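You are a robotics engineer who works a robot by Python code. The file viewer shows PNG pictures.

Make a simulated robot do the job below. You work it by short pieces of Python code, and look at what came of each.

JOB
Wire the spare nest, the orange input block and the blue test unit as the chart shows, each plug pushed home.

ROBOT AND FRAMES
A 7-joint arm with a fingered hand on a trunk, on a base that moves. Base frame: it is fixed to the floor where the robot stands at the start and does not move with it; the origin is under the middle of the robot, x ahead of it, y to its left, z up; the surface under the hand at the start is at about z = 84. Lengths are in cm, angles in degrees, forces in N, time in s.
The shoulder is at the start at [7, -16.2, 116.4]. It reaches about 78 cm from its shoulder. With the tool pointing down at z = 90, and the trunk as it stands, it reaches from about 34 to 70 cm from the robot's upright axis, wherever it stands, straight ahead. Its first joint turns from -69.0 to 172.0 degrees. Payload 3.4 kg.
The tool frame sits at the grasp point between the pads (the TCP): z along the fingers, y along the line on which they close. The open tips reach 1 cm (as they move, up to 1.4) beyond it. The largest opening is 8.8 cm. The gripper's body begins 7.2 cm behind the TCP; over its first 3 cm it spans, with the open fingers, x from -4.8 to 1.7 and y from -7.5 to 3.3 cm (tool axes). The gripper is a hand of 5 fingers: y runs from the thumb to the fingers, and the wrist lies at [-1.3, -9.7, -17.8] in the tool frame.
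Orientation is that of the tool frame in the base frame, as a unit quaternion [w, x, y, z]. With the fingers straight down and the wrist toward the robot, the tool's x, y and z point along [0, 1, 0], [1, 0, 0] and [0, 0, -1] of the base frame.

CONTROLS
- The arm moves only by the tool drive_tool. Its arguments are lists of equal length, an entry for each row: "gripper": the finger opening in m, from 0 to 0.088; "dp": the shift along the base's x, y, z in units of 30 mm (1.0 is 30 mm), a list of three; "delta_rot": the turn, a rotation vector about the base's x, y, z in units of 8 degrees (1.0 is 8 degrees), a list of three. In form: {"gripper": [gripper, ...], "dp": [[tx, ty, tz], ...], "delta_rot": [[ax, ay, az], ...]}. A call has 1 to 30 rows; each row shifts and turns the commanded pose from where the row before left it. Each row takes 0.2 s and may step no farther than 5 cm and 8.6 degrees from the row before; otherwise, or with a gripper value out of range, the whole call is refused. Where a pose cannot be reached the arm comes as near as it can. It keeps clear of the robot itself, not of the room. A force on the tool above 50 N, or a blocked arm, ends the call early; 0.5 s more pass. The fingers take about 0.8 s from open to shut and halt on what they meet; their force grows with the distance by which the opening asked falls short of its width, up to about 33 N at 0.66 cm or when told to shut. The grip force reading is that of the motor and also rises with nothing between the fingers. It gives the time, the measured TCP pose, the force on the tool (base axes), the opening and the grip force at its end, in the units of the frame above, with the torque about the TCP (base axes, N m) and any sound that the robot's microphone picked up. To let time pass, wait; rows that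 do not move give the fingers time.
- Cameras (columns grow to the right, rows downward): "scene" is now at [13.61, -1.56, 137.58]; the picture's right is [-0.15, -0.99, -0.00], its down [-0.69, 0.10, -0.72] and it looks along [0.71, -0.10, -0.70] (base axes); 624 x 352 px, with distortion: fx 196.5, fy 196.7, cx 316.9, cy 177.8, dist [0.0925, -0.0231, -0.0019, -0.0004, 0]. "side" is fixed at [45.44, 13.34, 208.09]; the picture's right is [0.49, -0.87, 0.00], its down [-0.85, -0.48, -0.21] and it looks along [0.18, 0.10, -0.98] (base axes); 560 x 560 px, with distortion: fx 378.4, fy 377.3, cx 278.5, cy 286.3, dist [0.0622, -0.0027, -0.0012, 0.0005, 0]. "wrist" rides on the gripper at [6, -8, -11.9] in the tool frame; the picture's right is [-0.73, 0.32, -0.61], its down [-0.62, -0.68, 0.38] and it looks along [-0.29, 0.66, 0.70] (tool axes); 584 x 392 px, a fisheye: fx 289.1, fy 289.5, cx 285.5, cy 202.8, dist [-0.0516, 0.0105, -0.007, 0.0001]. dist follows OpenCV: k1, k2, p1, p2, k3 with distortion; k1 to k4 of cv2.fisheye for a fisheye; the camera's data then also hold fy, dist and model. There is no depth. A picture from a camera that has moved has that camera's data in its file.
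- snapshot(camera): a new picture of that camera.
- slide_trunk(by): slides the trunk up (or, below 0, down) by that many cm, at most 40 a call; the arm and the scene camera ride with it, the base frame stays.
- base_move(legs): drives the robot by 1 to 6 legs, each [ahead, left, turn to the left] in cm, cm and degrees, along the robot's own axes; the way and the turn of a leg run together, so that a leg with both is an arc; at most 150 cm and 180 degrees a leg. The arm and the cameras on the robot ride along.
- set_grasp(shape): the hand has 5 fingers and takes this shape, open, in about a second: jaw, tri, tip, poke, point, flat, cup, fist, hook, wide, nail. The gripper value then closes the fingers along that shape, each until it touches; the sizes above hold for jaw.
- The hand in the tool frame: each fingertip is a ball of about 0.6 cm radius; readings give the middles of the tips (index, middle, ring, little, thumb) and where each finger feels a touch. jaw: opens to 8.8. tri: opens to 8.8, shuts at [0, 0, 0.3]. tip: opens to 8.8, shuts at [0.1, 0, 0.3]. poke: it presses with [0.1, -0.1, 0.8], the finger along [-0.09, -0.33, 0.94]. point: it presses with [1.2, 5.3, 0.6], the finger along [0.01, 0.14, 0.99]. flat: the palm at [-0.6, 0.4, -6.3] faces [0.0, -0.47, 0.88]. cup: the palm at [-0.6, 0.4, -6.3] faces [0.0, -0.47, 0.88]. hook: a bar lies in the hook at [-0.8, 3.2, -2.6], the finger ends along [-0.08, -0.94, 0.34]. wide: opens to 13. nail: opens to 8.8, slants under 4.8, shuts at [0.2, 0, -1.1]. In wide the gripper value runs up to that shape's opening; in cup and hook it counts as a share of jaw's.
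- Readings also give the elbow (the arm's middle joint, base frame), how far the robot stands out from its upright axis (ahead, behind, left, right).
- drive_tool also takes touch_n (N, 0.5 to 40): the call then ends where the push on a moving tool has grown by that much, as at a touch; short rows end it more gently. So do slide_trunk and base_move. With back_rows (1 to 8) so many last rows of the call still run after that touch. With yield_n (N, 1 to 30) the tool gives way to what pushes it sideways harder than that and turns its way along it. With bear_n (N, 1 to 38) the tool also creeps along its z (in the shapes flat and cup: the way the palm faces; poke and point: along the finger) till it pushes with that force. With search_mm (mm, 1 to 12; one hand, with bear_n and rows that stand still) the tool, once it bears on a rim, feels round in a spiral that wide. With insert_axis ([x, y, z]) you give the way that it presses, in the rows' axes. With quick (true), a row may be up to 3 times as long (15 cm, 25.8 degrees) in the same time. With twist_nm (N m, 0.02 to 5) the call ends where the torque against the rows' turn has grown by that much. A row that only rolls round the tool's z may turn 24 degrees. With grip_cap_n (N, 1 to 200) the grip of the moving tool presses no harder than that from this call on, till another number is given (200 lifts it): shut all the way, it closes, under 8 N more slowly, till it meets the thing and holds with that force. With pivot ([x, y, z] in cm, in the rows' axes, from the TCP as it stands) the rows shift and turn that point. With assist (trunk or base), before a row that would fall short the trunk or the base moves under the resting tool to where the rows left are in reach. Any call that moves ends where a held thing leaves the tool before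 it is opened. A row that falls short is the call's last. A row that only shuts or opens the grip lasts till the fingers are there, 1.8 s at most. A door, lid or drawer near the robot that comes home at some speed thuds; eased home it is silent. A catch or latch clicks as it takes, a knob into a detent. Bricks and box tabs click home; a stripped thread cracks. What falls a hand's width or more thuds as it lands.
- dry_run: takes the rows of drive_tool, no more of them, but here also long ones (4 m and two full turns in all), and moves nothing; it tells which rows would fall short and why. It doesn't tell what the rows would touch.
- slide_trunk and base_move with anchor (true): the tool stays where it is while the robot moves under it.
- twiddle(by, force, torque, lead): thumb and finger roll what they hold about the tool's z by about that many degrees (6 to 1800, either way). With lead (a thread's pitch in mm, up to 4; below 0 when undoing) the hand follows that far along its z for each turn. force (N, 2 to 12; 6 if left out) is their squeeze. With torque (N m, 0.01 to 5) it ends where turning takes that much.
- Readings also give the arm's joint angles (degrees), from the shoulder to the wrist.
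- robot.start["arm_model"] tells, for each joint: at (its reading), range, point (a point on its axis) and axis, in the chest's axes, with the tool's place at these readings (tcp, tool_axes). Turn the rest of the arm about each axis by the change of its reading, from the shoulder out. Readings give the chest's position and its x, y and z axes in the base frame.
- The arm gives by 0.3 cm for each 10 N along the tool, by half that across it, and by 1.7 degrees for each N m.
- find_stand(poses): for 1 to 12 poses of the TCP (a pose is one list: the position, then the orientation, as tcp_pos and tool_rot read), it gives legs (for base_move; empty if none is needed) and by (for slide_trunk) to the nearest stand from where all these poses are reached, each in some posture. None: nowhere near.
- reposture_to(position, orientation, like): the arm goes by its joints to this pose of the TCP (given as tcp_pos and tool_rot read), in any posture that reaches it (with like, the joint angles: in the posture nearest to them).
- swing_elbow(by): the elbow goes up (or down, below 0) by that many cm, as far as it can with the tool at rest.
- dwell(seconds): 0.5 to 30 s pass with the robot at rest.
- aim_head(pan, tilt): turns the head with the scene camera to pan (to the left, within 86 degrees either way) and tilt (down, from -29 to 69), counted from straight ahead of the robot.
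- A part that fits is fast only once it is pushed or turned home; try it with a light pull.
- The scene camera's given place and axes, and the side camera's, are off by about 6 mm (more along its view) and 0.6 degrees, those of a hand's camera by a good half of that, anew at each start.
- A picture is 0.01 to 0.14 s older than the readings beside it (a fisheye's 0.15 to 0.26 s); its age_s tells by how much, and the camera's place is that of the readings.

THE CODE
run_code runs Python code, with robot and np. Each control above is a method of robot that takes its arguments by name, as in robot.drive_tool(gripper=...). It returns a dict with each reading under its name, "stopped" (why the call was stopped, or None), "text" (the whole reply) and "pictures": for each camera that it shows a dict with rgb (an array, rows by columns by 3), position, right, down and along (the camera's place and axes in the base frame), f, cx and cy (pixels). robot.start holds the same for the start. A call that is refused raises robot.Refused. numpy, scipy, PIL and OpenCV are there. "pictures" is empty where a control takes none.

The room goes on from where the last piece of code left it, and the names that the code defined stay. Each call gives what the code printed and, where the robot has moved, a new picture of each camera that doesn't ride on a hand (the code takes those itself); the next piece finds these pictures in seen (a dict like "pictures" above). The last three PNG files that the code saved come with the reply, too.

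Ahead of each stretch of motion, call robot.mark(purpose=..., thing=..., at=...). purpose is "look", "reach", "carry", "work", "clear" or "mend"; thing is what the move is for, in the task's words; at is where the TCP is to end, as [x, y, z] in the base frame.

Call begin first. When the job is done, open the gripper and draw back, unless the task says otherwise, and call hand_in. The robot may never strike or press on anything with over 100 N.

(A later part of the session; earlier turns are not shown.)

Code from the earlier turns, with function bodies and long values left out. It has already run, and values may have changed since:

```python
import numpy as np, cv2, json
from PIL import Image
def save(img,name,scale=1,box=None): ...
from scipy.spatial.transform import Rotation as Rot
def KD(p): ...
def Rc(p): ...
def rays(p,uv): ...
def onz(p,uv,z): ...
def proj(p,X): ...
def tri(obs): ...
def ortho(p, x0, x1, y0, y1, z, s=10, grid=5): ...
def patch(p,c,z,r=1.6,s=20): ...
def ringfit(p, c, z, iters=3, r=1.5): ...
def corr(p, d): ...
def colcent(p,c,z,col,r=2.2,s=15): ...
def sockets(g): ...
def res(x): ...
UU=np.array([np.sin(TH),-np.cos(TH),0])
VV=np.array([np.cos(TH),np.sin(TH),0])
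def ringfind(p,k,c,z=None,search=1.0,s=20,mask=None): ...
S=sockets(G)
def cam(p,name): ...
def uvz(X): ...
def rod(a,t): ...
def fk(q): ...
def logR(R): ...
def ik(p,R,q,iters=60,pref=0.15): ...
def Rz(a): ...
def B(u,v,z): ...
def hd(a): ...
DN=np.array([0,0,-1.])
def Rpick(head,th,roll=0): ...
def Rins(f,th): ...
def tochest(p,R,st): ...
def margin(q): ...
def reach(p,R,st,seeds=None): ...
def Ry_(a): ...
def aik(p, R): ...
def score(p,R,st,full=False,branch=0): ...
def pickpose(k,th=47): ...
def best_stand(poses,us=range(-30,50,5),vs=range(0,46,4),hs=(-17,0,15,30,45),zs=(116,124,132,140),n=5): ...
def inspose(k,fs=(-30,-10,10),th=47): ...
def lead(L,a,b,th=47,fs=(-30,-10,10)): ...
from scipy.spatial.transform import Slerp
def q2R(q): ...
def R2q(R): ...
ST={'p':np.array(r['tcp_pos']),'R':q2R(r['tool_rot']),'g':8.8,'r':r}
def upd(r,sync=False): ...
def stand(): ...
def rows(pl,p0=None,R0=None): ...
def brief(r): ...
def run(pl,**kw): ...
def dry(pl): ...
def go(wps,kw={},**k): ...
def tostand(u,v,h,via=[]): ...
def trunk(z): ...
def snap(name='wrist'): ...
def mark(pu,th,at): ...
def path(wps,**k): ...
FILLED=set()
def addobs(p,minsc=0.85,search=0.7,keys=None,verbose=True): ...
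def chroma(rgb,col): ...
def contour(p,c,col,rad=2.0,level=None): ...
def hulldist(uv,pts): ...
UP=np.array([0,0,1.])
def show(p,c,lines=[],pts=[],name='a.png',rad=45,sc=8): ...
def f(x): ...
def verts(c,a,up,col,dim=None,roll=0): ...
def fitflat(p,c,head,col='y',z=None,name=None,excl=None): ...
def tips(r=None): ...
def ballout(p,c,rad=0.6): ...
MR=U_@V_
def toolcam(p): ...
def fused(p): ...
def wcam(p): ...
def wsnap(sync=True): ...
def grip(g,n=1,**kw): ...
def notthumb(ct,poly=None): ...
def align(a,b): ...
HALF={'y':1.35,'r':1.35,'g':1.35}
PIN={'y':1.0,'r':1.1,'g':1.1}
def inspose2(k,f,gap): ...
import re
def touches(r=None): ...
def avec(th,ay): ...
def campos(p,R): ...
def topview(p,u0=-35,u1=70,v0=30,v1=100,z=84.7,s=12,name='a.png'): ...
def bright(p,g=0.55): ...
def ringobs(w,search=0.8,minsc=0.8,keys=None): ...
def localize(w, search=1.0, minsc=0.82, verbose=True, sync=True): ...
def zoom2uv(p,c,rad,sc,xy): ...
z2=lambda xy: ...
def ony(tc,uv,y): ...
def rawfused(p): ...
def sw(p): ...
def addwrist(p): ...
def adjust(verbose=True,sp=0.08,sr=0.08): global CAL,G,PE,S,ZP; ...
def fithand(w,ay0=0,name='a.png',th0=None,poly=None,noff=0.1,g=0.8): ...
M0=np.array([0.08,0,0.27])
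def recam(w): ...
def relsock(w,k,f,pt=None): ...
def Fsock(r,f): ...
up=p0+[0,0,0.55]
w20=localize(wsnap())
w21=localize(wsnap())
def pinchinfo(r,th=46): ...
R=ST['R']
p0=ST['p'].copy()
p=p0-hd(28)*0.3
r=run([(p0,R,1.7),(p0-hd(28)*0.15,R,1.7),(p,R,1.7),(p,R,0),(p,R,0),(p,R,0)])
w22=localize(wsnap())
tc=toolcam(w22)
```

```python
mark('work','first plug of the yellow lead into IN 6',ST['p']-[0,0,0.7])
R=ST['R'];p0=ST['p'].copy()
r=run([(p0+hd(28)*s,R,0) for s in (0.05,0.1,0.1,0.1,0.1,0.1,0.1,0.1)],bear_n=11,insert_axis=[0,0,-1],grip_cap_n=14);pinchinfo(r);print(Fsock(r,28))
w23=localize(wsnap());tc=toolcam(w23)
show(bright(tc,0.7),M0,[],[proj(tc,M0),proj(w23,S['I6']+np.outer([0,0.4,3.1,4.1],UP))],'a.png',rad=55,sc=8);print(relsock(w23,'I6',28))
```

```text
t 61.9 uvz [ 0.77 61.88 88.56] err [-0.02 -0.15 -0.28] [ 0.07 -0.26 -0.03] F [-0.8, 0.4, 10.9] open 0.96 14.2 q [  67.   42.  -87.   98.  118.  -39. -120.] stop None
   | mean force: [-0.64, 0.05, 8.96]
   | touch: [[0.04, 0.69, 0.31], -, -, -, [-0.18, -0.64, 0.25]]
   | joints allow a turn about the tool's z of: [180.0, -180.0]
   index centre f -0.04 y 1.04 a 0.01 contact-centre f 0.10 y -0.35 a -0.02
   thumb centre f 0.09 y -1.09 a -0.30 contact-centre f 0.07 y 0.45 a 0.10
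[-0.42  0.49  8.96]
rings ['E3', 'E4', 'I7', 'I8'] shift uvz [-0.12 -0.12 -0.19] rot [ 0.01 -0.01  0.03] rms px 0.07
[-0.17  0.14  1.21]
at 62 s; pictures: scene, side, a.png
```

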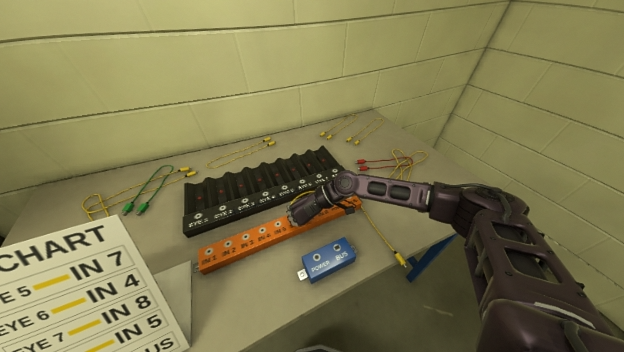

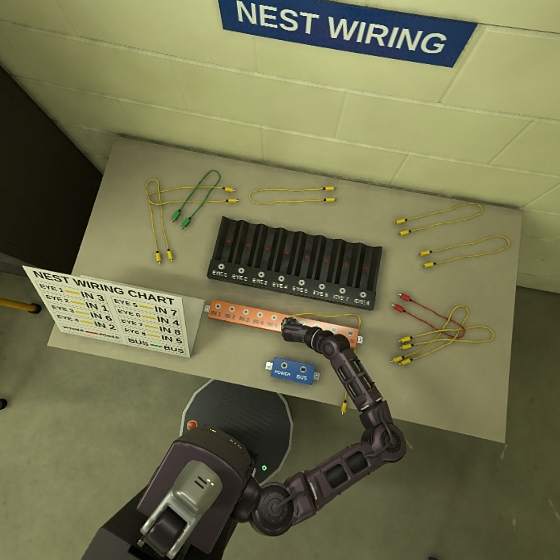

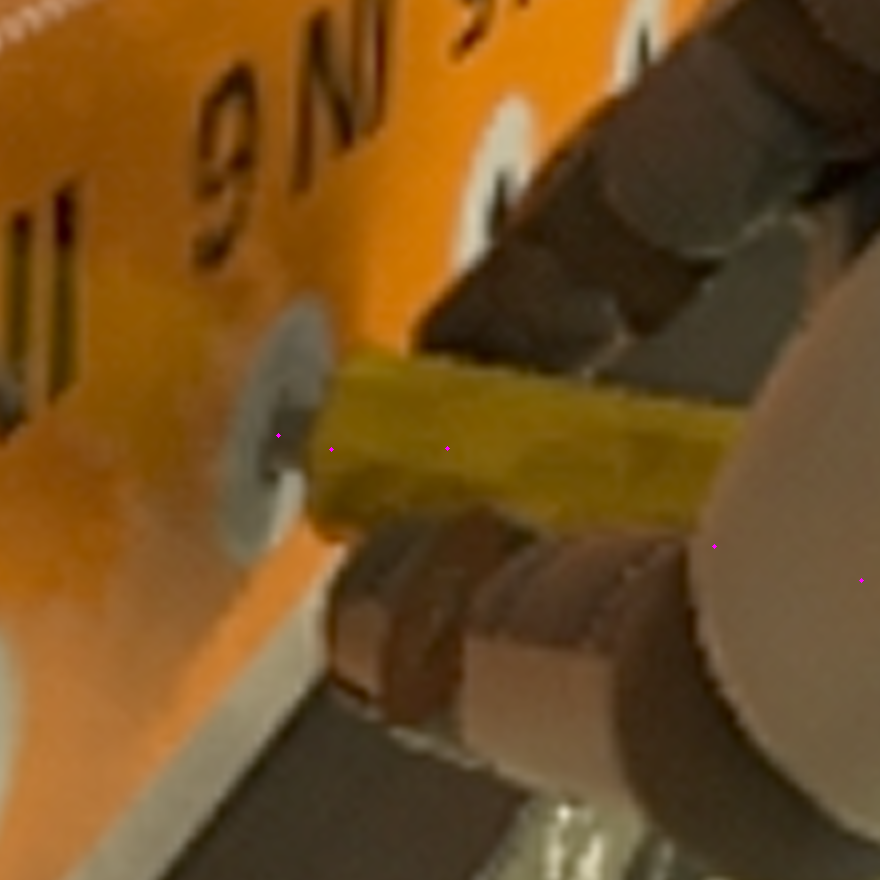

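```python
R=ST['R'];p0=ST['p'].copy();dv=hd(28)*0.03-hd(118)*0.13
r=run([(p0+dv*s,R,0) for s in (0.5,1,1,1,1,1,1,1)],bear_n=18,insert_axis=[0,0,-1],grip_cap_n=19);pinchinfo(r);print(Fsock(r,28))
w24=localize(wsnap());tc=toolcam(w24)
show(bright(tc,0.7),M0,[],[proj(tc,M0),proj(w24,S['I6']+np.outer([0,0.4,3.1,4.1],UP))],'a.png',rad=55,sc=8);print(relsock(w24,'I6',28))
```

```text
t 63.8 uvz [ 0.95 61.8  88.08] err [-0.01 -0.27 -0.34] [ 0.11 -0.17 -0.13] F [-0.5, 2.6, 18.4] open 0.87 19.1 q [  66.   42.  -86.   97.  118.  -39. -121.] stop None
   | mean force: [-0.56, 2.04, 14.29]
   | touch: [[0.14, 0.74, 0.53], -, -, -, [-0.04, -0.54, 0.21]]
   | joints allow a turn about the tool's z of: [180.0, -170.0]
   | heard: snap
   index centre f -0.04 y 1.04 a 0.01 contact-centre f 0.19 y -0.30 a 0.21
   thumb centre f 0.05 y -1.03 a -0.19 contact-centre f -0.01 y 0.49 a 0.06
[ 1.05  1.84 14.29]
rings ['E4', 'I7', 'I8'] shift uvz [-0.15 -0.07 -0.19] rot [-0.06  0.01  0.02] rms px 0.07
[-0.18 -0.01  0.69]
at 64 s; pictures: scene, side, a.png
```

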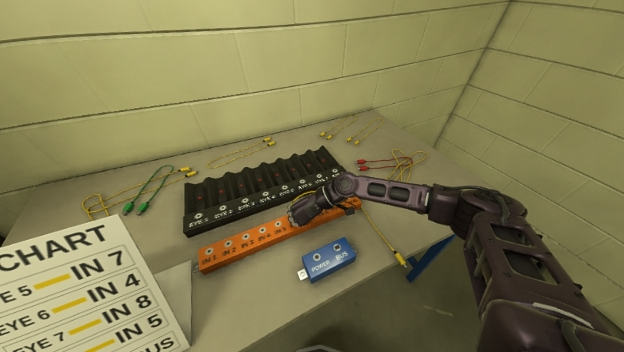

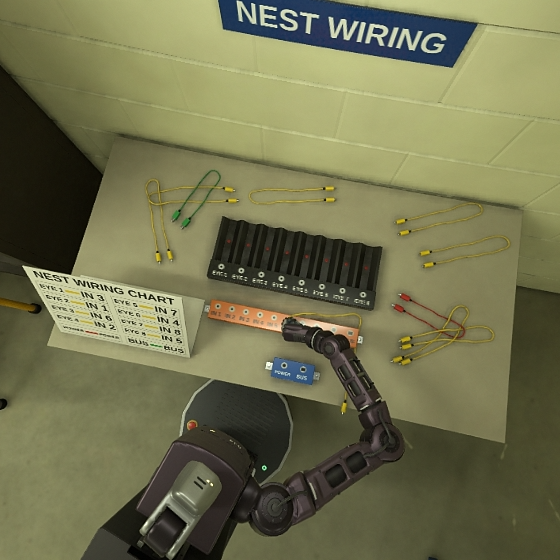

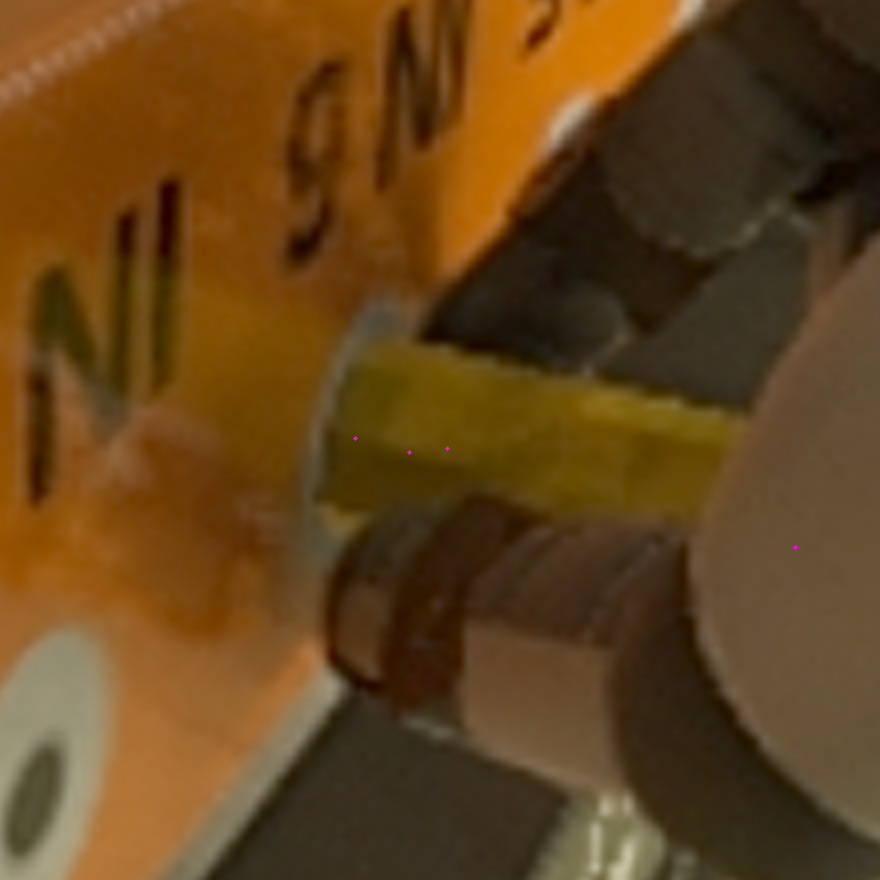

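```python
mark('work','light pull on the plug in IN 6',ST['p']+[0,0,0.3])
r=grip(0,5,bear_n=3,insert_axis=[0,0,1],grip_cap_n=12);print(Fsock(r,28))
w25=localize(wsnap());tc=toolcam(w25)
show(bright(tc,0.7),M0,[],[proj(tc,M0),proj(w25,S['I6'])],'a.png',rad=45,sc=6);print(relsock(w25,'I6',28))
FILLED.add('I6')
sd=snap('side');sc=snap('scene')
for p_ in (sd,sc):
    C,h,e=fitflat(p_,B(22.8,39.5,84.63),180);print(uvz(C),h,e)
PA2=(B(22.8,39.5,84.9),Rpick(180,47))
print(best_stand([PA2],us=range(-15,60,5),vs=range(0,30,3),hs=(-17,0,15,30,45,60),zs=(116.4,124,132),n=8))
print(best_stand([PA2,inspose('E3',(-15,-5))],us=range(-15,60,5),vs=range(0,30,3),hs=(-17,0,15,30,45,60),zs=(116.4,124,132,140),n=8))
```

```text
t 65.1 uvz [ 0.85 62.15 88.8 ] err [ 0.32 -0.01  0.9 ] [-0.55  0.48  0.16] F [1.8, 2.9, -0.7] open 0.75 12.2 q [  67.   42.  -86.   98.  118.  -40. -119.] stop None
   | mean force: [0.79, 2.92, 3.99]
   | touch: [[0.16, 0.63, 0.37], -, -, -, [0.45, -0.67, 0.27]]
   | joints allow a turn about the tool's z of: [180.0, -180.0]
[2.63 1.5  3.99]
rings ['E4', 'I4', 'I5', 'I7', 'I8'] shift uvz [-0.21 -0.01 -0.31] rot [ 0.06  0.04 -0.11] rms px 0.18
[ 0.12 -0.08  1.32]
[22.78 39.41 84.63] 174.54987004397861 0.4100577014990807
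[22.67 39.38 84.63] 174.4864144016357 0.3165912765638641
[(25.0, (55, 21, 60, 132)), (25.0, (55, 18, 60, 132)), (25.0, (55, 15, 60, 132)), (25.0, (55, 12, 60, 132)), (25.0, (50, 18, 60, 132)), (25.0, (50, 15, 60, 132)), (25.0, (50, 15, 45, 132)), (25.0, (50, 12, 60, 132))]
[(24.4, (30, 18, 60, 132)), (24.2, (25, 18, 45, 132)), (24.0, (25, 18, 45, 124)), (23.8, (25, 15, 45, 124)), (23.8, (25, 12, 45, 124)), (23.8, (20, 18, 45, 132)), (23.7, (35, 18, 60, 124)), (23.6, (20, 18, 60, 140))]
at 65 s; pictures: scene, side, a.png
```

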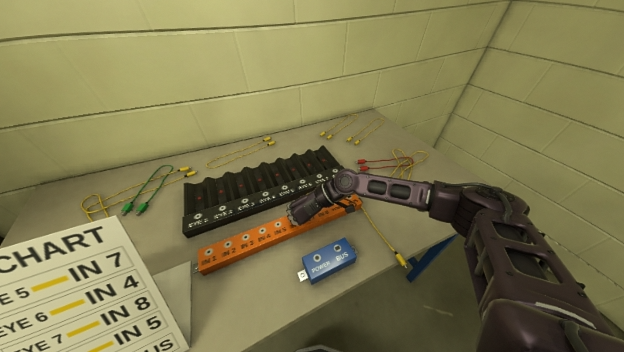

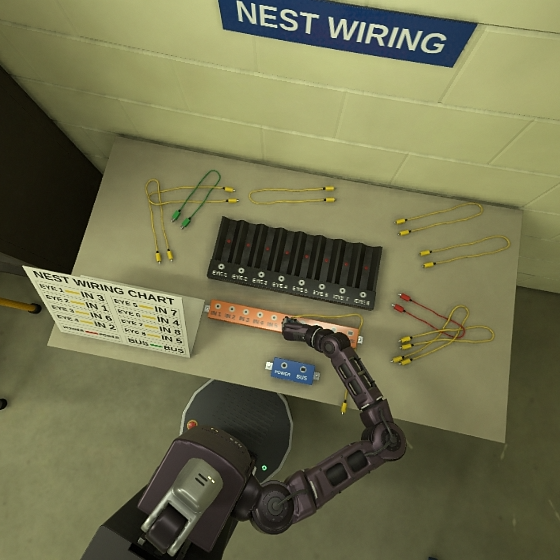

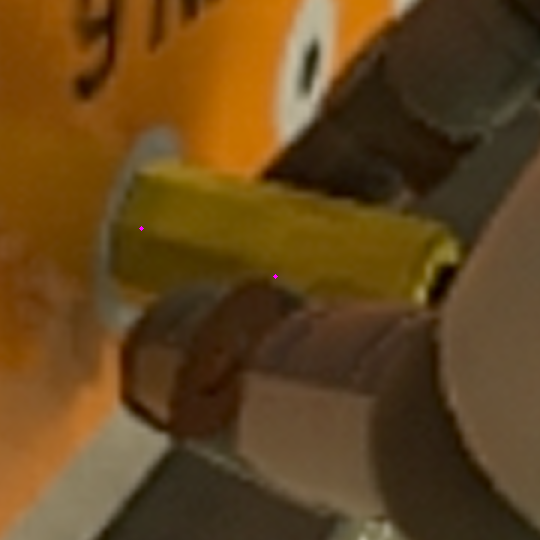

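```python
def release(k,f,nxt,pull=0.12,g=3.0,**kw):
    R=ST['R'];p0=ST['p'].copy();a=p0+[0,0,pull]
    pl=[(a,R,0)]*(1 if pull else 0)+[(a,R,g),(a,R,g)]
    pl+=path([(a-hd(f)*2.5+[0,0,2.0],R,g)]+nxt,p0=a,R0=R,g0=g,blend=2,**kw)
    return pl
up=ST['p']-hd(28)*4+[0,0,11]
pl=release('I6',28,[(up,None,None)],v=3)
mark('clear','plug in IN 6',up)
r=run(pl)
mark('reach','second plug of the yellow lead for EYE 3',B(22.7,39.4,85))
trunk(124);tostand(25,16,45)
sd=snap('side');topview(sd,-30,70,30,90,s=11);
```

```text
t 68.1 uvz [  2.66  58.61 100.33] err [ 0.03 -0.12  0.79] [-0.02 -0.15 -0.02] F [-0.4, 0.4, -0.1] open 2.89 0.1 q [  79.   52.  -82.  113.  119.  -46. -105.] stop None
   | joints allow a turn about the tool's z of: [120.0, -190.0]
t 69.5 uvz [  2.67  58.7  107.45] err [0. 0. 0.] [0. 0. 0.] F [-0.5, 0.1, 0.0] open 2.89 0.0 q [  80.   52.  -83.  113.  120.  -46. -105.] stop None
t 73.0 uvz [ -5.68  49.75 107.44] err [0. 0. 0.] [0. 0. 0.] F [0.3, -0.4, 0.4] open 2.89 0.1 q [  80.   52.  -83.  113.  120.  -46. -105.] stop None
stand [ 24.6  15.8  44.6 123.9]
at 73 s; pictures: scene, side, a.png
```

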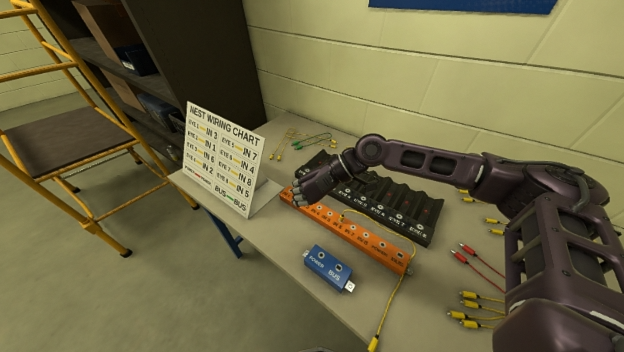

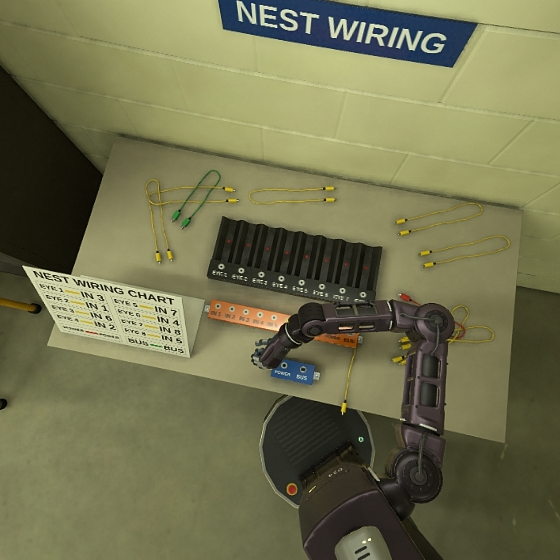

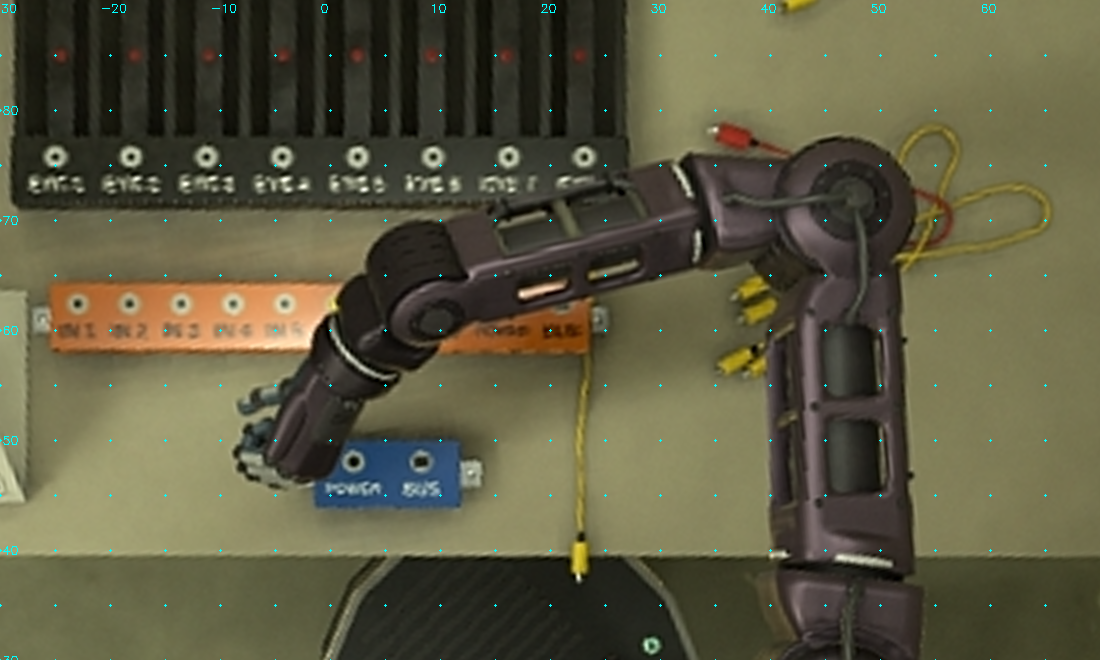

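```python
ZY=84.63
def hover_for(C,head,th,back=3.5):
    R=Rpick(head,th);tgt=C-R@M0;return tgt-R@np.array([0,0.5,back]),R
C=B(22.75,39.4,ZY);hv,R=hover_for(C,176,47)
print(score(hv,R,stand(),True))
pl=path([(hv+[0,0,4],R,3.2),(hv,R,None)],v=4,w=7.5,blend=3);print(len(pl));dry(pl)
mark('reach','second plug of the yellow lead for EYE 3',C)
r=run(pl)
w=wsnap();L=localize(w)
C,h,e=fitflat(L,C,176,name='a.png');print(uvz(C),h,e);save(w['rgb'],'b.png',1.5)
```

```text
(np.float64(23.046688559746816), array([-41.75,  56.93,   4.65, 121.22, 104.25, -54.5 , -30.57]), np.float64(75.0))
20
dry: every row is in reach
fingertips at the last pose, as now bent (base frame): [[46.2, -8.1, 87.1], [50.2, -9.6, 89.9], [51.7, -9.6, 89.4], [52.7, -9.4, 89.2], [47.3, -12.3, 87.2]]
t 78.0 uvz [23.57 41.95 87.5 ] err [-0.   -0.14  0.17] [-0.06 -0.26  0.09] F [0.2, 0.6, 0.3] open 3.0 0.1 q [  51.   86. -113.  123.  151.  -21.  -68.] stop None
   | joints allow a turn about the tool's z of: [0.0, -150.0]
rings ['I5', 'I7', 'I8', 'TP', 'TB'] shift uvz [-0.04 -0.11 -0.13] rot [-0.03  0.    0.03] rms px 0.06
[22.8  39.38 84.63] 177.3279875034449 0.3204506833316687
at 78 s; pictures: scene, side, a.png, b.png
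```

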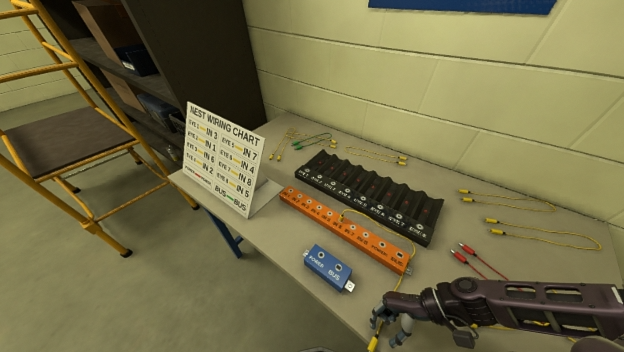

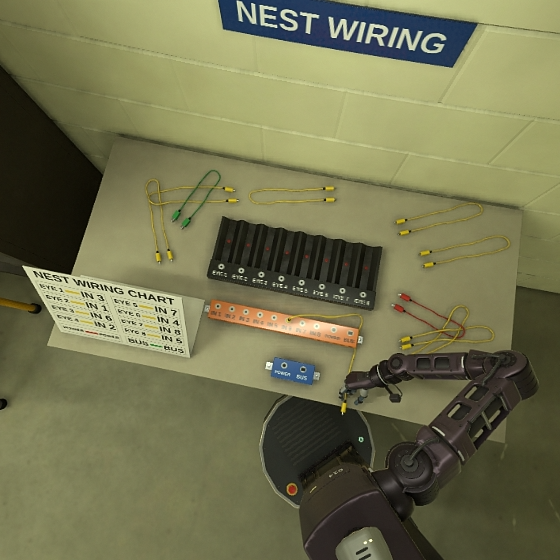

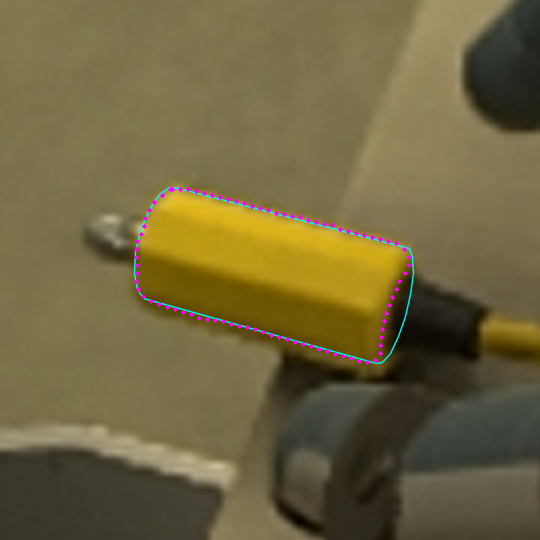

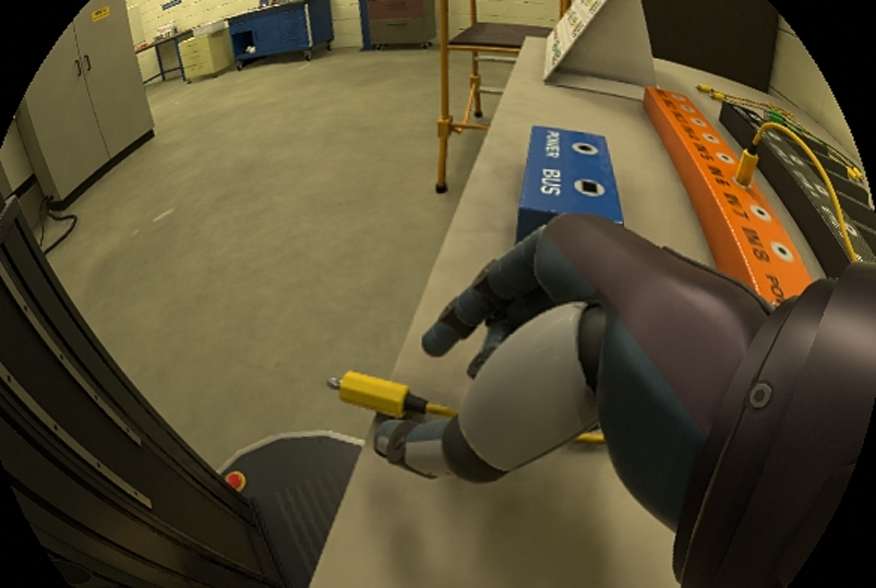

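```python
def plugcheck(p,k,name=None,col='y',rad=30,sc=9):
    V=proj(p,verts(S[k]+[0,0,1.37],DN,VV,col));return show(bright(p,0.75),S[k]+[0,0,1.5],[hulldist(V,np.zeros((1,2)))[1]],[proj(p,S[k])],name,rad=rad,sc=sc)
sc=snap('scene')
Image.fromarray(np.hstack([plugcheck(L,'I6'),plugcheck(sc,'I6',rad=15,sc=18)])).save('a.png')
```

```text
at 78 s; pictures: a.png
```

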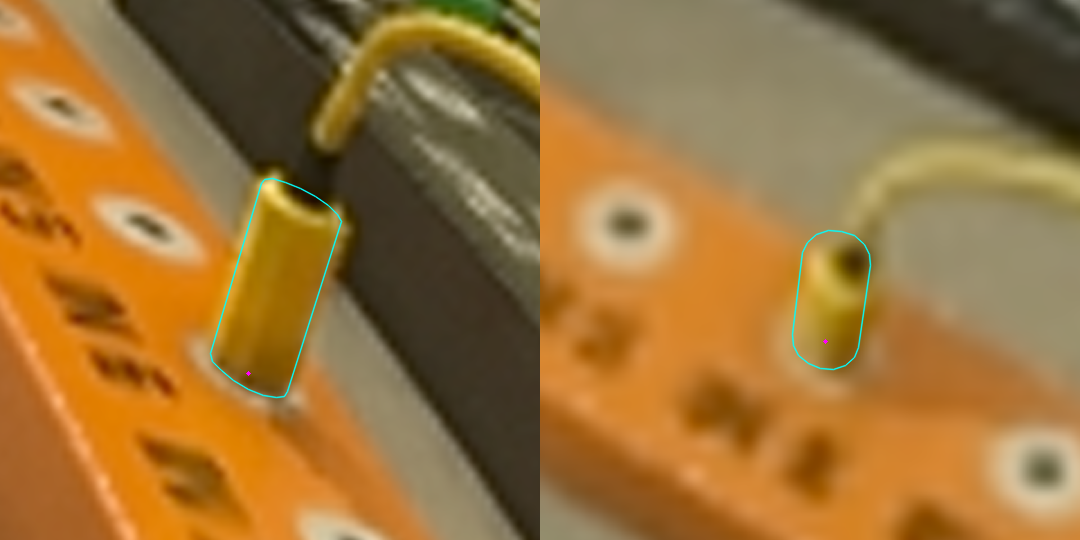

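```python
R=Rpick(177.3,47);tgt=C+[0,0,0.02]-R@(M0+[0,-0.05,0])
mark('reach','second plug of the yellow lead for EYE 3',tgt)
r=go([(tgt+[0,0,0.9]-hd(177)*0.5,R,None),(tgt,R,None)],v=1.0,acc=0.5,blend=0.5)
w=wsnap();L=localize(w);C2,h2,e=fitflat(L,C,177,excl=notthumb);print(uvz(C2),h2,'tool',L['Rt'].T@(C2-L['t']))
show(toolcam(w),M0,[],[proj(toolcam(w),M0)],'a.png',rad=55,sc=6);
```

```text
t 79.5 uvz [22.72 39.5  84.98] err [-0.13  0.    0.19] [ 0.11  0.06 -0.05] F [1.0, 0.8, 1.1] open 3.02 0.0 q [  45.   80. -111.  121.  156.  -16.  -75.] stop None
   | touch: [[-0.33, 2.32, 0.87], -, -, -, -]
   | joints allow a turn about the tool's z of: [10.0, -160.0]
rings ['I5', 'I7', 'I8', 'TP', 'TB'] shift uvz [-0.1   0.04 -0.11] rot [-0.04  0.04  0.03] rms px 0.06
[22.79 39.37 84.63] 178.11233646498832 tool [ 0.03 -0.19  0.36]
at 80 s; pictures: scene, side, a.png
```

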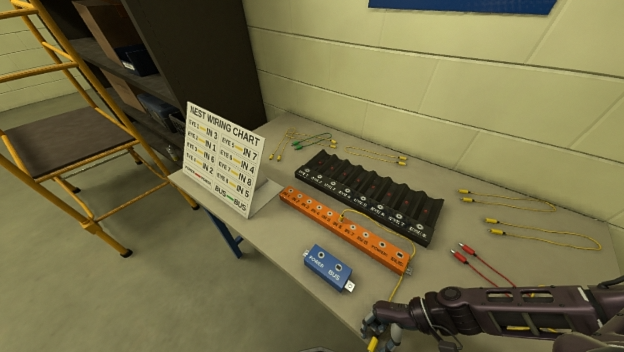

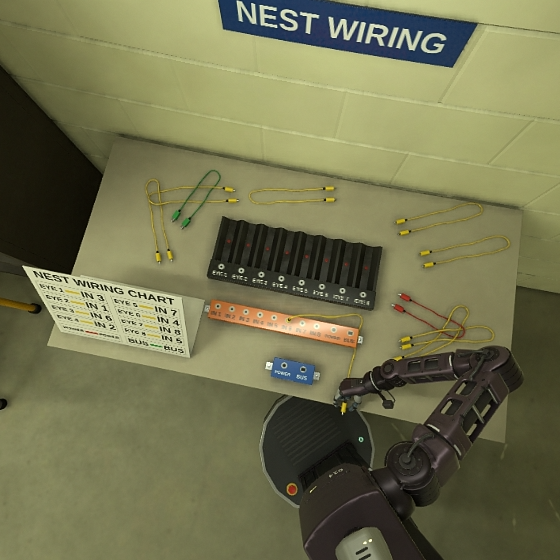

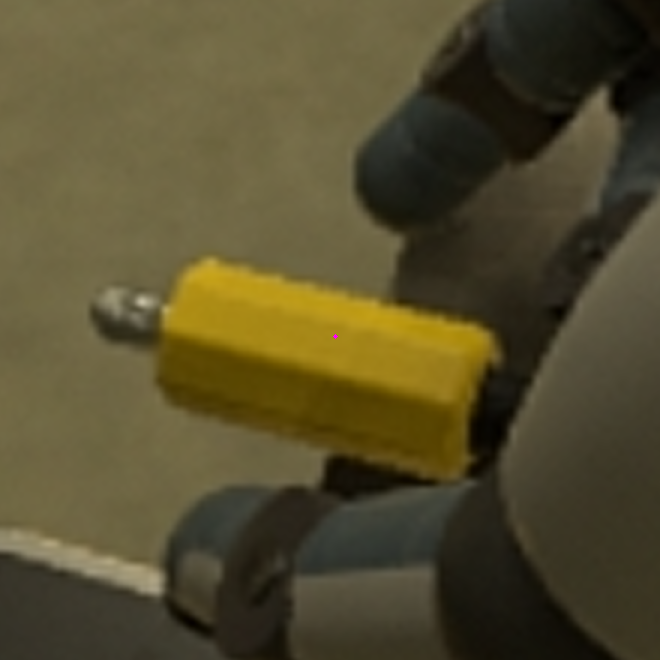

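```python
R=ST['R'];p=ST['p']+[0,0,-0.08]+R@np.array([0,-0.1,0])
r=run([(p,R,0)]*4,grip_cap_n=10);pinchinfo(r,47)
mark('carry','second plug of the yellow lead to EYE 3',p+[0,0,2.4])
r=run([(p+[0,0,z],R,0) for z in (0.4,1.0,1.8,2.4)]);pinchinfo(r,47)
w=wsnap();H={'c':M0.copy(),'a':avec(47,0),'col':'y'};x=fithand(w,0,'a.png')
for f in (-25,-15,-5,10):
    p,R=inspose2('E3',f,1.0);print(f,score(p,R,stand(),True),campos(p,R))
```

```text
t 80.8 uvz [22.9  39.6  84.86] err [ 0.01 -0.2   0.06] [-0.03 -0.15 -0.14] F [0.7, 0.6, 0.1] open 0.73 10.7 q [  45.   80. -111.  121.  156.  -16.  -75.] stop None
   | mean force: [-0.36, 0.24, 0.54]
   | touch: [[0.05, 0.49, 0.42], -, -, -, [0.01, -0.81, 0.36]]
   | joints allow a turn about the tool's z of: [10.0, -160.0]
   index centre f 0.08 y 0.97 a 0.21 contact-centre f 0.05 y -0.48 a -0.13
   thumb centre f 0.04 y -1.18 a -0.16 contact-centre f 0.08 y 0.37 a 0.17
t 82.3 uvz [22.82 39.64 87.21] err [ 0.03 -0.11  0.01] [-0.12 -0.27 -0.09] F [0.2, 0.6, -0.1] open 0.12 10.3 q [  46.   84. -109.  126.  144.  -17.  -62.] stop None
   | touch: [[0.29, 0.55, 0.39], -, -, -, [-0.24, -0.73, 0.22]]
   | joints allow a turn about the tool's z of: [0.0, -170.0]
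   index centre f 0.03 y 0.81 a 0.34 contact-centre f -0.08 y -0.26 a -0.10
   thumb centre f 0.27 y -1.06 a -0.30 contact-centre f -0.08 y 0.33 a 0.03
in hand c [-0.11 -0.12  0.36] theta 44.7 ay -18.0 W 1.34 tip [ 1.41 -0.82  1.89] res 0.34
-25 (np.float64(23.095151341403486), array([ 46.  ,  21.11, -59.03,  70.99, -19.17, -57.3 ,  34.99]), np.float64(59.99999999999999)) [-8.08 58.63 92.3 ]
-15 (np.float64(24.2), array([ 46.48,  27.19, -62.38,  75.17, -14.61, -47.83,  32.92]), np.float64(65.0)) [-5.24 59.39 92.3 ]
-5 (np.float64(24.2), array([ 45.02,  31.14, -60.42,  76.73,  -9.56, -36.05,  25.36]), np.float64(65.0)) [-2.58 60.63 92.3 ]
10 (np.float64(24.4), array([ 41.67,  33.57, -52.2 ,  74.27,  19.15, -18.7 , -10.94]), np.float64(59.99999999999999)) [ 0.91 63.31 92.3 ]
at 83 s; pictures: scene, side, a.png
```

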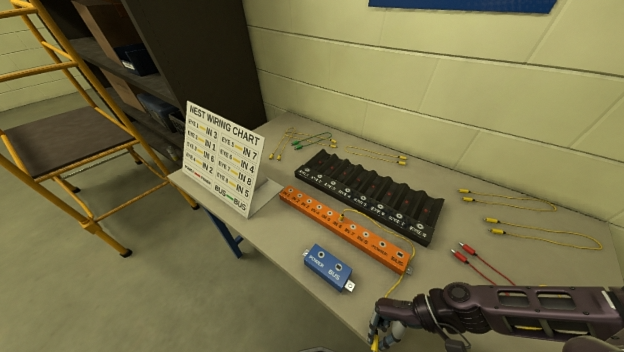

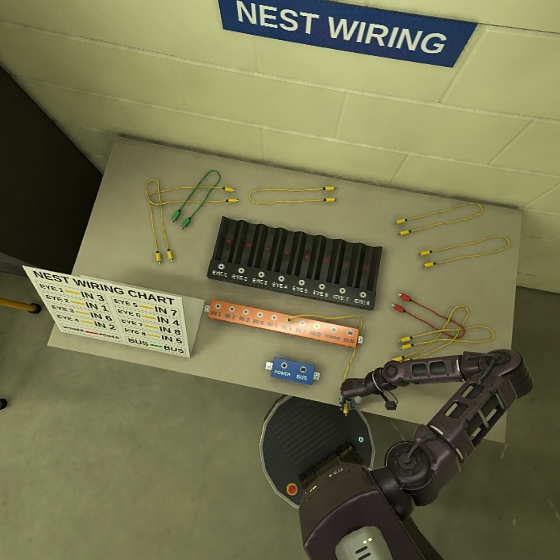

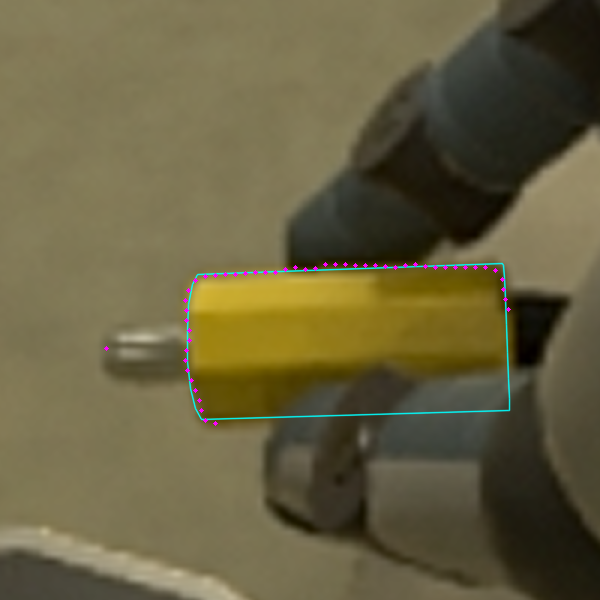

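```python
R=ST['R'];p=ST['p'].copy()
r=run([(p+[0,0,z],R,0) for z in (0.1,0.3,0.6,1.0)],grip_cap_n=5);pinchinfo(r,47)
w=wsnap();t=touches();dl=np.array(t[0])-np.array(t[4]);print('contact line ay',-np.degrees(np.arctan2(dl@avec(47,0),dl[1])))
x=fithand(w,-12,'a.png')
```

```text
t 83.8 uvz [22.96 39.58 88.18] err [-0.04 -0.23 -0.07] [ 0.    0.03 -0.06] F [0.4, 0.6, -0.4] open 0.18 5.1 q [  47.   86. -109.  128.  141.  -17.  -59.] stop None
   | touch: [[0.03, 0.53, 0.47], -, -, -, [-0.12, -0.77, 0.32]]
   | joints allow a turn about the tool's z of: [0.0, -170.0]
   index centre f 0.15 y 0.87 a 0.16 contact-centre f 0.03 y -0.34 a -0.06
   thumb centre f 0.27 y -1.24 a -0.09 contact-centre f -0.10 y 0.47 a -0.02
contact line ay -9.262208753826537
in hand c [-0.1  -0.11  0.47] theta 54.9 ay -12.0 W 1.36 tip [ 1.72 -0.58  1.75] res 0.37
at 84 s; pictures: scene, side, a.png
```

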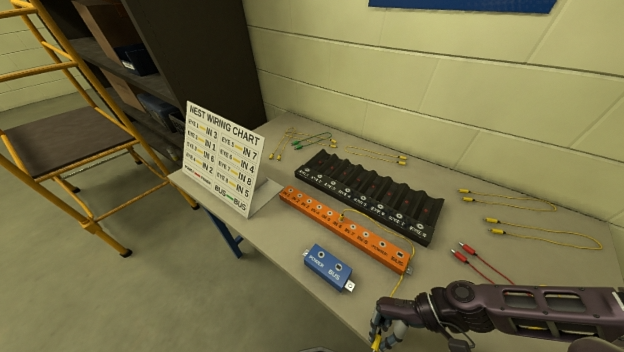

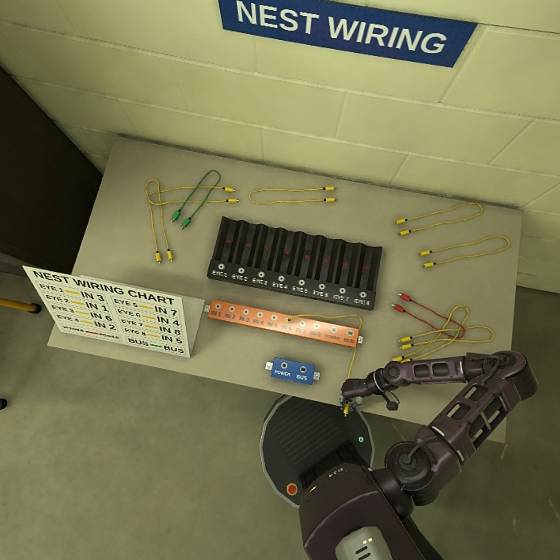

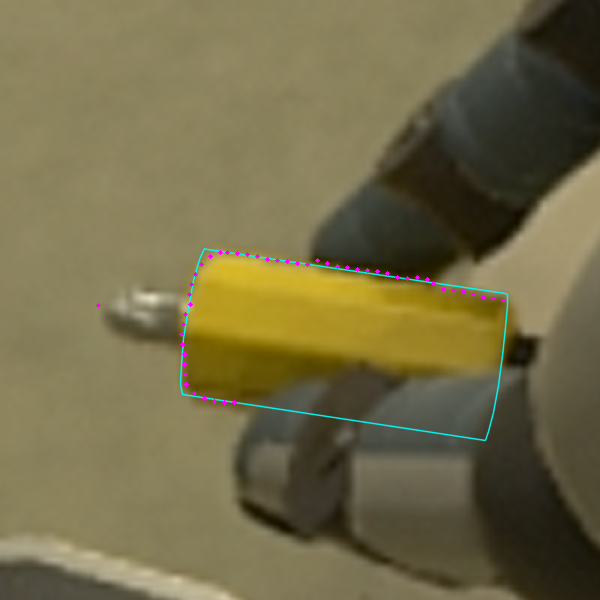

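```python
def ayest(r,th=47):
    t=touches(r);a=avec(th,0);ft=np.array(r['fingertips']);d2=ft[0]-ft[4];e=[-np.degrees(np.arctan2(d2@a,d2[1]))]
    if t and t[0] and t[4]: dl=np.array(t[0])-np.array(t[4]);e.append(-np.degrees(np.arctan2(dl@a,dl[1])))
    return e
def slerp(R0,R1,s): return Slerp([0,1],Rot.from_matrix([R0,R1]))(s).as_matrix()
x=fithand(w,-7.5,None)
H['a']=avec(49,-3)
p,R=inspose2('E3',-18,1.5);R0=ST['R'];print(np.degrees(np.linalg.norm(logR(R@R0.T))),campos(p,R))
pl=path([(B(22,42,96),slerp(R0,R,0.1),None),(B(10,62,103),slerp(R0,R,0.55),None),(p+[0,0,5]+UU*2,slerp(R0,R,0.97),None),(p,R,None)],v=3.2,w=7.5,blend=4)
def check(pl,st=None):
    st=st or stand();print('n',len(pl),'min score',round(min(score(p,R,st) for p,R,_ in pl),1),'min cam z',round(min(campos(a,b)[2] for a,b,_ in pl),1));dry(pl)
check(pl)
mark('carry','second plug of the yellow lead to EYE 3',p)
r=run(pl,grip_cap_n=4.5);pinchinfo(r,47);print(ayest(r))
w=wsnap();L=localize(w);x=fithand(w,np.mean(ayest(r)),'a.png');save(w['rgb'],'b.png',1.5)
```

```text
in hand c [-0.14 -0.11  0.44] theta 49.1 ay -7.5 W 1.37 tip [ 1.56 -0.41  1.92] res 0.35
93.30106838655192 [-7.02 58.98 94.22]
n 22 min score 5.2 min cam z 94.2
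dry: every row is in reach
fingertips at the last pose, as now bent (base frame): [[68.5, 33.9, 90.8], [64.9, 32.6, 94.9], [65.4, 32.3, 96.3], [65.8, 32.2, 97.3], [68.5, 31.8, 91.0]]
t 89.3 uvz [-11.53  74.76  91.19] err [-0.16  0.25  0.07] [-0.25  0.24  0.35] F [0.0, -0.1, -0.2] open 0.17 3.7 q [ 64.  24. -88.  70.   6. -61.  32.] stop None
   | touch: [[0.01, 0.44, 0.4], -, -, -, [-0.19, -0.9, 0.3]]
   | joints allow a turn about the tool's z of: [70.0, -70.0]
   index centre f 0.08 y 0.85 a 0.06 contact-centre f 0.06 y -0.41 a -0.02
   thumb centre f 0.21 y -1.27 a -0.20 contact-centre f -0.01 y 0.37 a 0.02
[np.float64(-6.974322485451458), np.float64(-9.093219277548389)]
rings ['E1', 'E2', 'E3', 'E4', 'I3'] shift uvz [-0.26  0.13 -0.2 ] rot [-0.02 -0.09 -0.15] rms px 0.23
in hand c [-0.15 -0.24  0.44] theta 55.8 ay -8.0 W 1.36 tip [ 1.71 -0.56  1.7 ] res 0.28
at 89 s; pictures: scene, side, a.png, b.png
```

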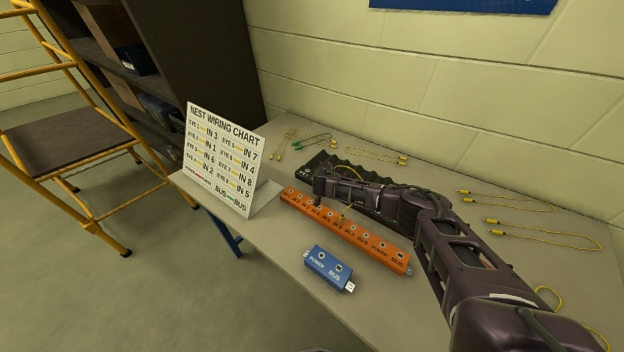

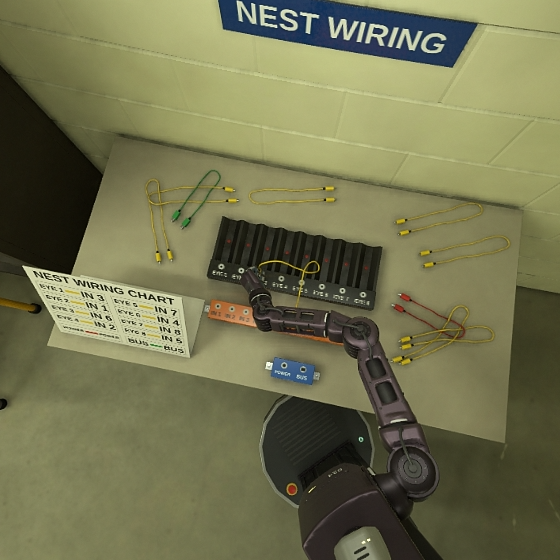

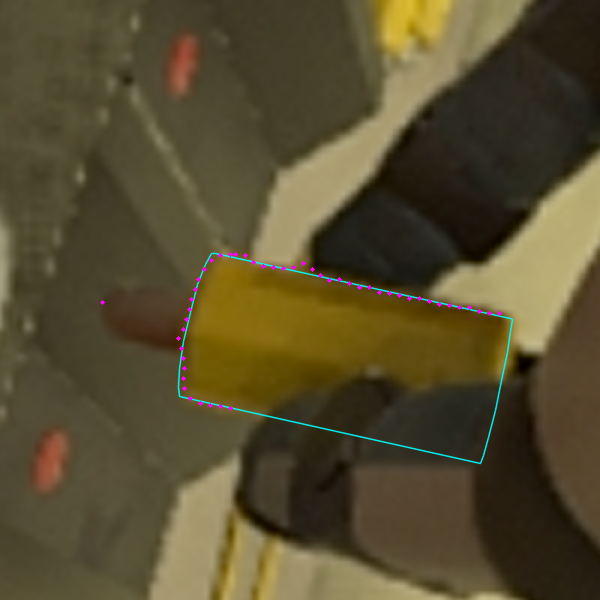

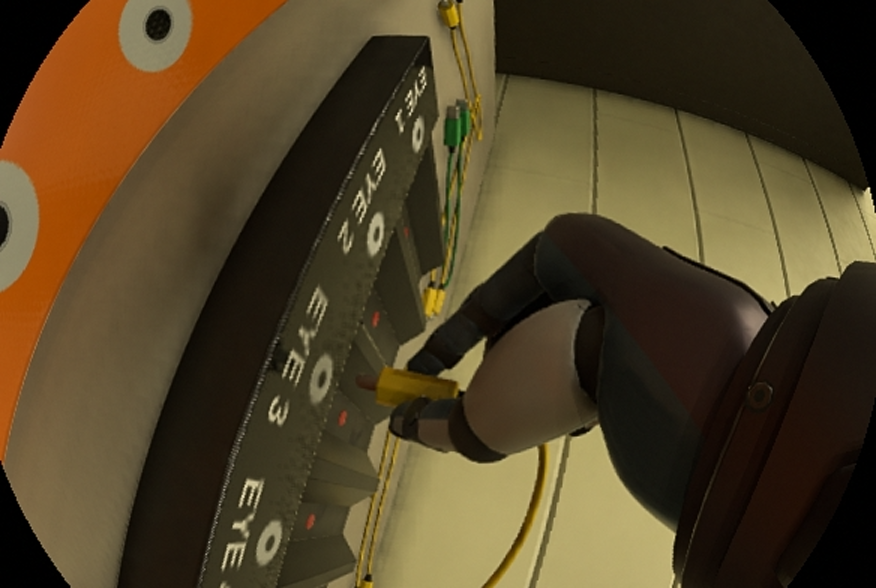

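```python
def tipof(): return H['c']+H['a']*(HALF[H['col']]+PIN[H['col']])
def sockview(L,k,name='a.png',extra=[],rad=50,sc=8):
    tc=toolcam(L);return show(bright(tc,0.65),M0+H['a']*1.2,[],[proj(tc,tipof()),proj(L,S[k])]+extra,name,rad=rad,sc=sc)
def tilt(R=None):
    a=(ST['R'] if R is None else R)@H['a'];return np.degrees(np.arccos(-a[2]))
print('tilt',tilt())
R=ST['R'];p=S['E3']+[0,0,0.3]-R@tipof()
r=go([(p,R,None)],v=0.6,acc=0.4)
w=wsnap();L=localize(w);x=fithand(w,np.mean(ayest(r)),None);sockview(L,'E3');print(relsock(L,'E3',-18,tipof()),ayest(r))
```

```text
tilt 8.600884281986817
t 90.3 uvz [-11.12  75.17  90.15] err [ 0.08 -0.36  0.26] [-0.05  0.22  0.2 ] F [0.0, 0.4, -0.7] open 0.17 4.8 q [ 64.  24. -89.  69.   6. -59.  33.] stop None
   | touch: [[0.0, 0.44, 0.39], -, -, -, [-0.16, -0.8, 0.36]]
   | joints allow a turn about the tool's z of: [70.0, -70.0]
rings ['E1', 'E2', 'E3', 'E4'] shift uvz [-0.23 -0.   -0.05] rot [ 0.04  0.01 -0.01] rms px 0.07
in hand c [-0.18 -0.22  0.46] theta 52.9 ay -6.6 W 1.36 tip [ 1.62 -0.48  1.82] res 0.20
[0.23 0.03 0.46] [np.float64(-6.974322485451458), np.float64(-6.326442188857628)]
at 90 s; pictures: scene, side, a.png
```

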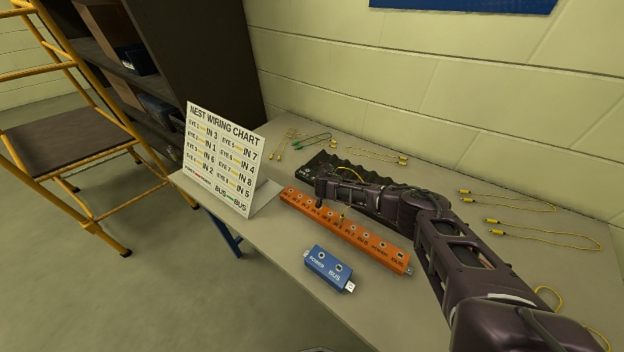

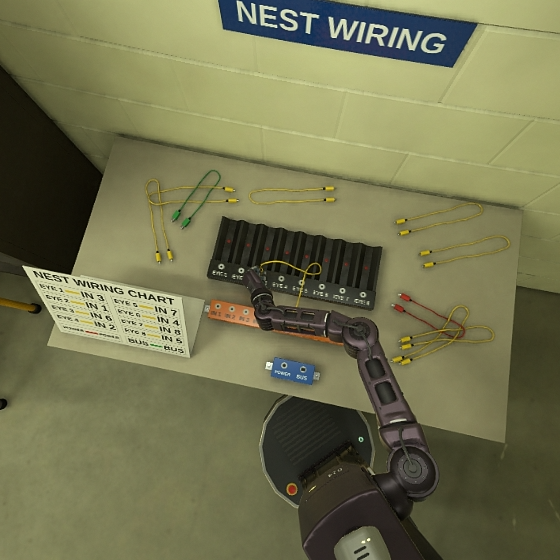

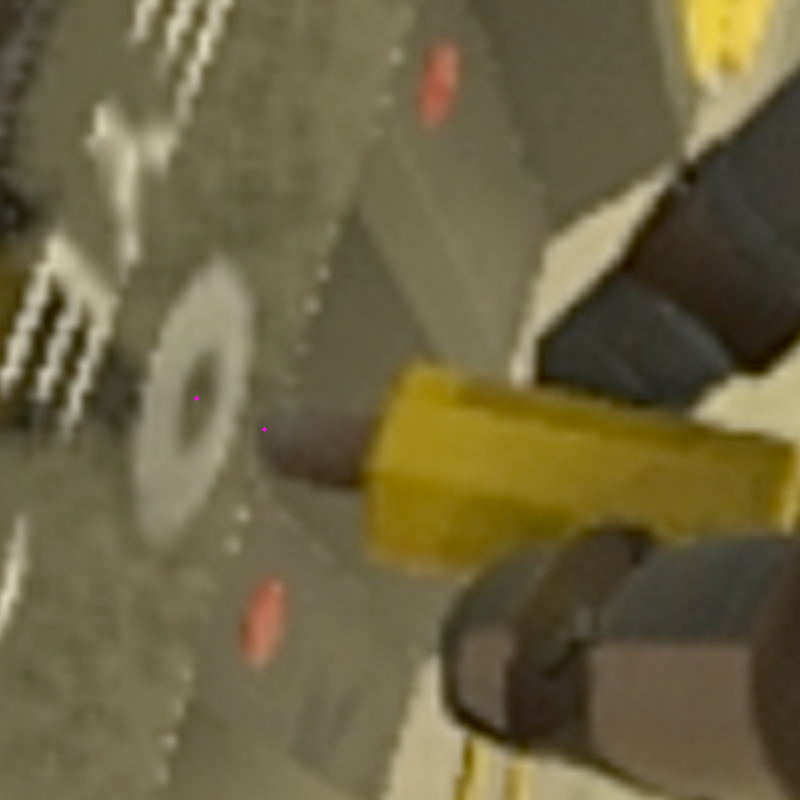

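```python
def tipof(): return H['c']+H['a']*(HALF[H['col']]+PIN[H['col']])+MR[1]*0.06
def enter(L,k,depth=0.45):
    err=L['t']+L['Rt']@tipof()-S[k];p1=ST['p']-np.r_[err[:2],0];z=err[2];R=ST['R'];pl=[]
    n=max(1,int(np.ceil((z-0.2)/0.5)))
    for i in range(1,n+1): pl.append((ST['p']+(p1-ST['p'])*min(1,i/max(1,n-1))-[0,0,max(z-0.2,0)*i/n],R,0))
    for d in (0,0.2,depth): pl.append((p1-[0,0,z+d],R,0))
    return pl
mark('work','second plug of the yellow lead into EYE 3',ST['p']-[0,0,1.4])
r=run(enter(L,'E3'),touch_n=3);pinchinfo(r,49)
w=wsnap();L=localize(w);sockview(L,'E3');print(relsock(L,'E3',-18,tipof()),relsock(L,'E3',-18,H['c']),ayest(r))
```

```text
t 91.7 uvz [-11.32  74.93  89.61] err [-0.02 -0.2   0.48] [0.06 0.11 0.18] F [0.2, 0.0, -0.3] open 0.17 4.3 q [ 64.  23. -89.  68.   5. -59.  34.] stop stopped in row 4: the force on the tool changed by as much as was asked; the commanded pose now lies on the row's line, as far along as the tool got
   | touch: [[0.04, 0.51, 0.34], -, -, -, [-0.26, -0.89, 0.3]]
   | joints allow a turn about the tool's z of: [70.0, -70.0]
   | stopped in row 4: the force on the tool changed by as much as was asked; the commanded pose now lies on the row's line, as far along as the tool got
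   index centre f 0.08 y 0.85 a 0.06 contact-centre f -0.00 y -0.34 a -0.04
   thumb centre f 0.34 y -1.19 a -0.26 contact-centre f -0.09 y 0.30 a 0.03
rings ['E1', 'E2', 'E4'] shift uvz [-0.32  0.03 -0.26] rot [-0.04 -0.01  0.04] rms px 0.04
[-0.04  0.1  -0.27] [0.08 0.29 1.98] [np.float64(-8.736527068949862), np.float64(-9.99318371098119)]
at 92 s; pictures: scene, side, a.png
```

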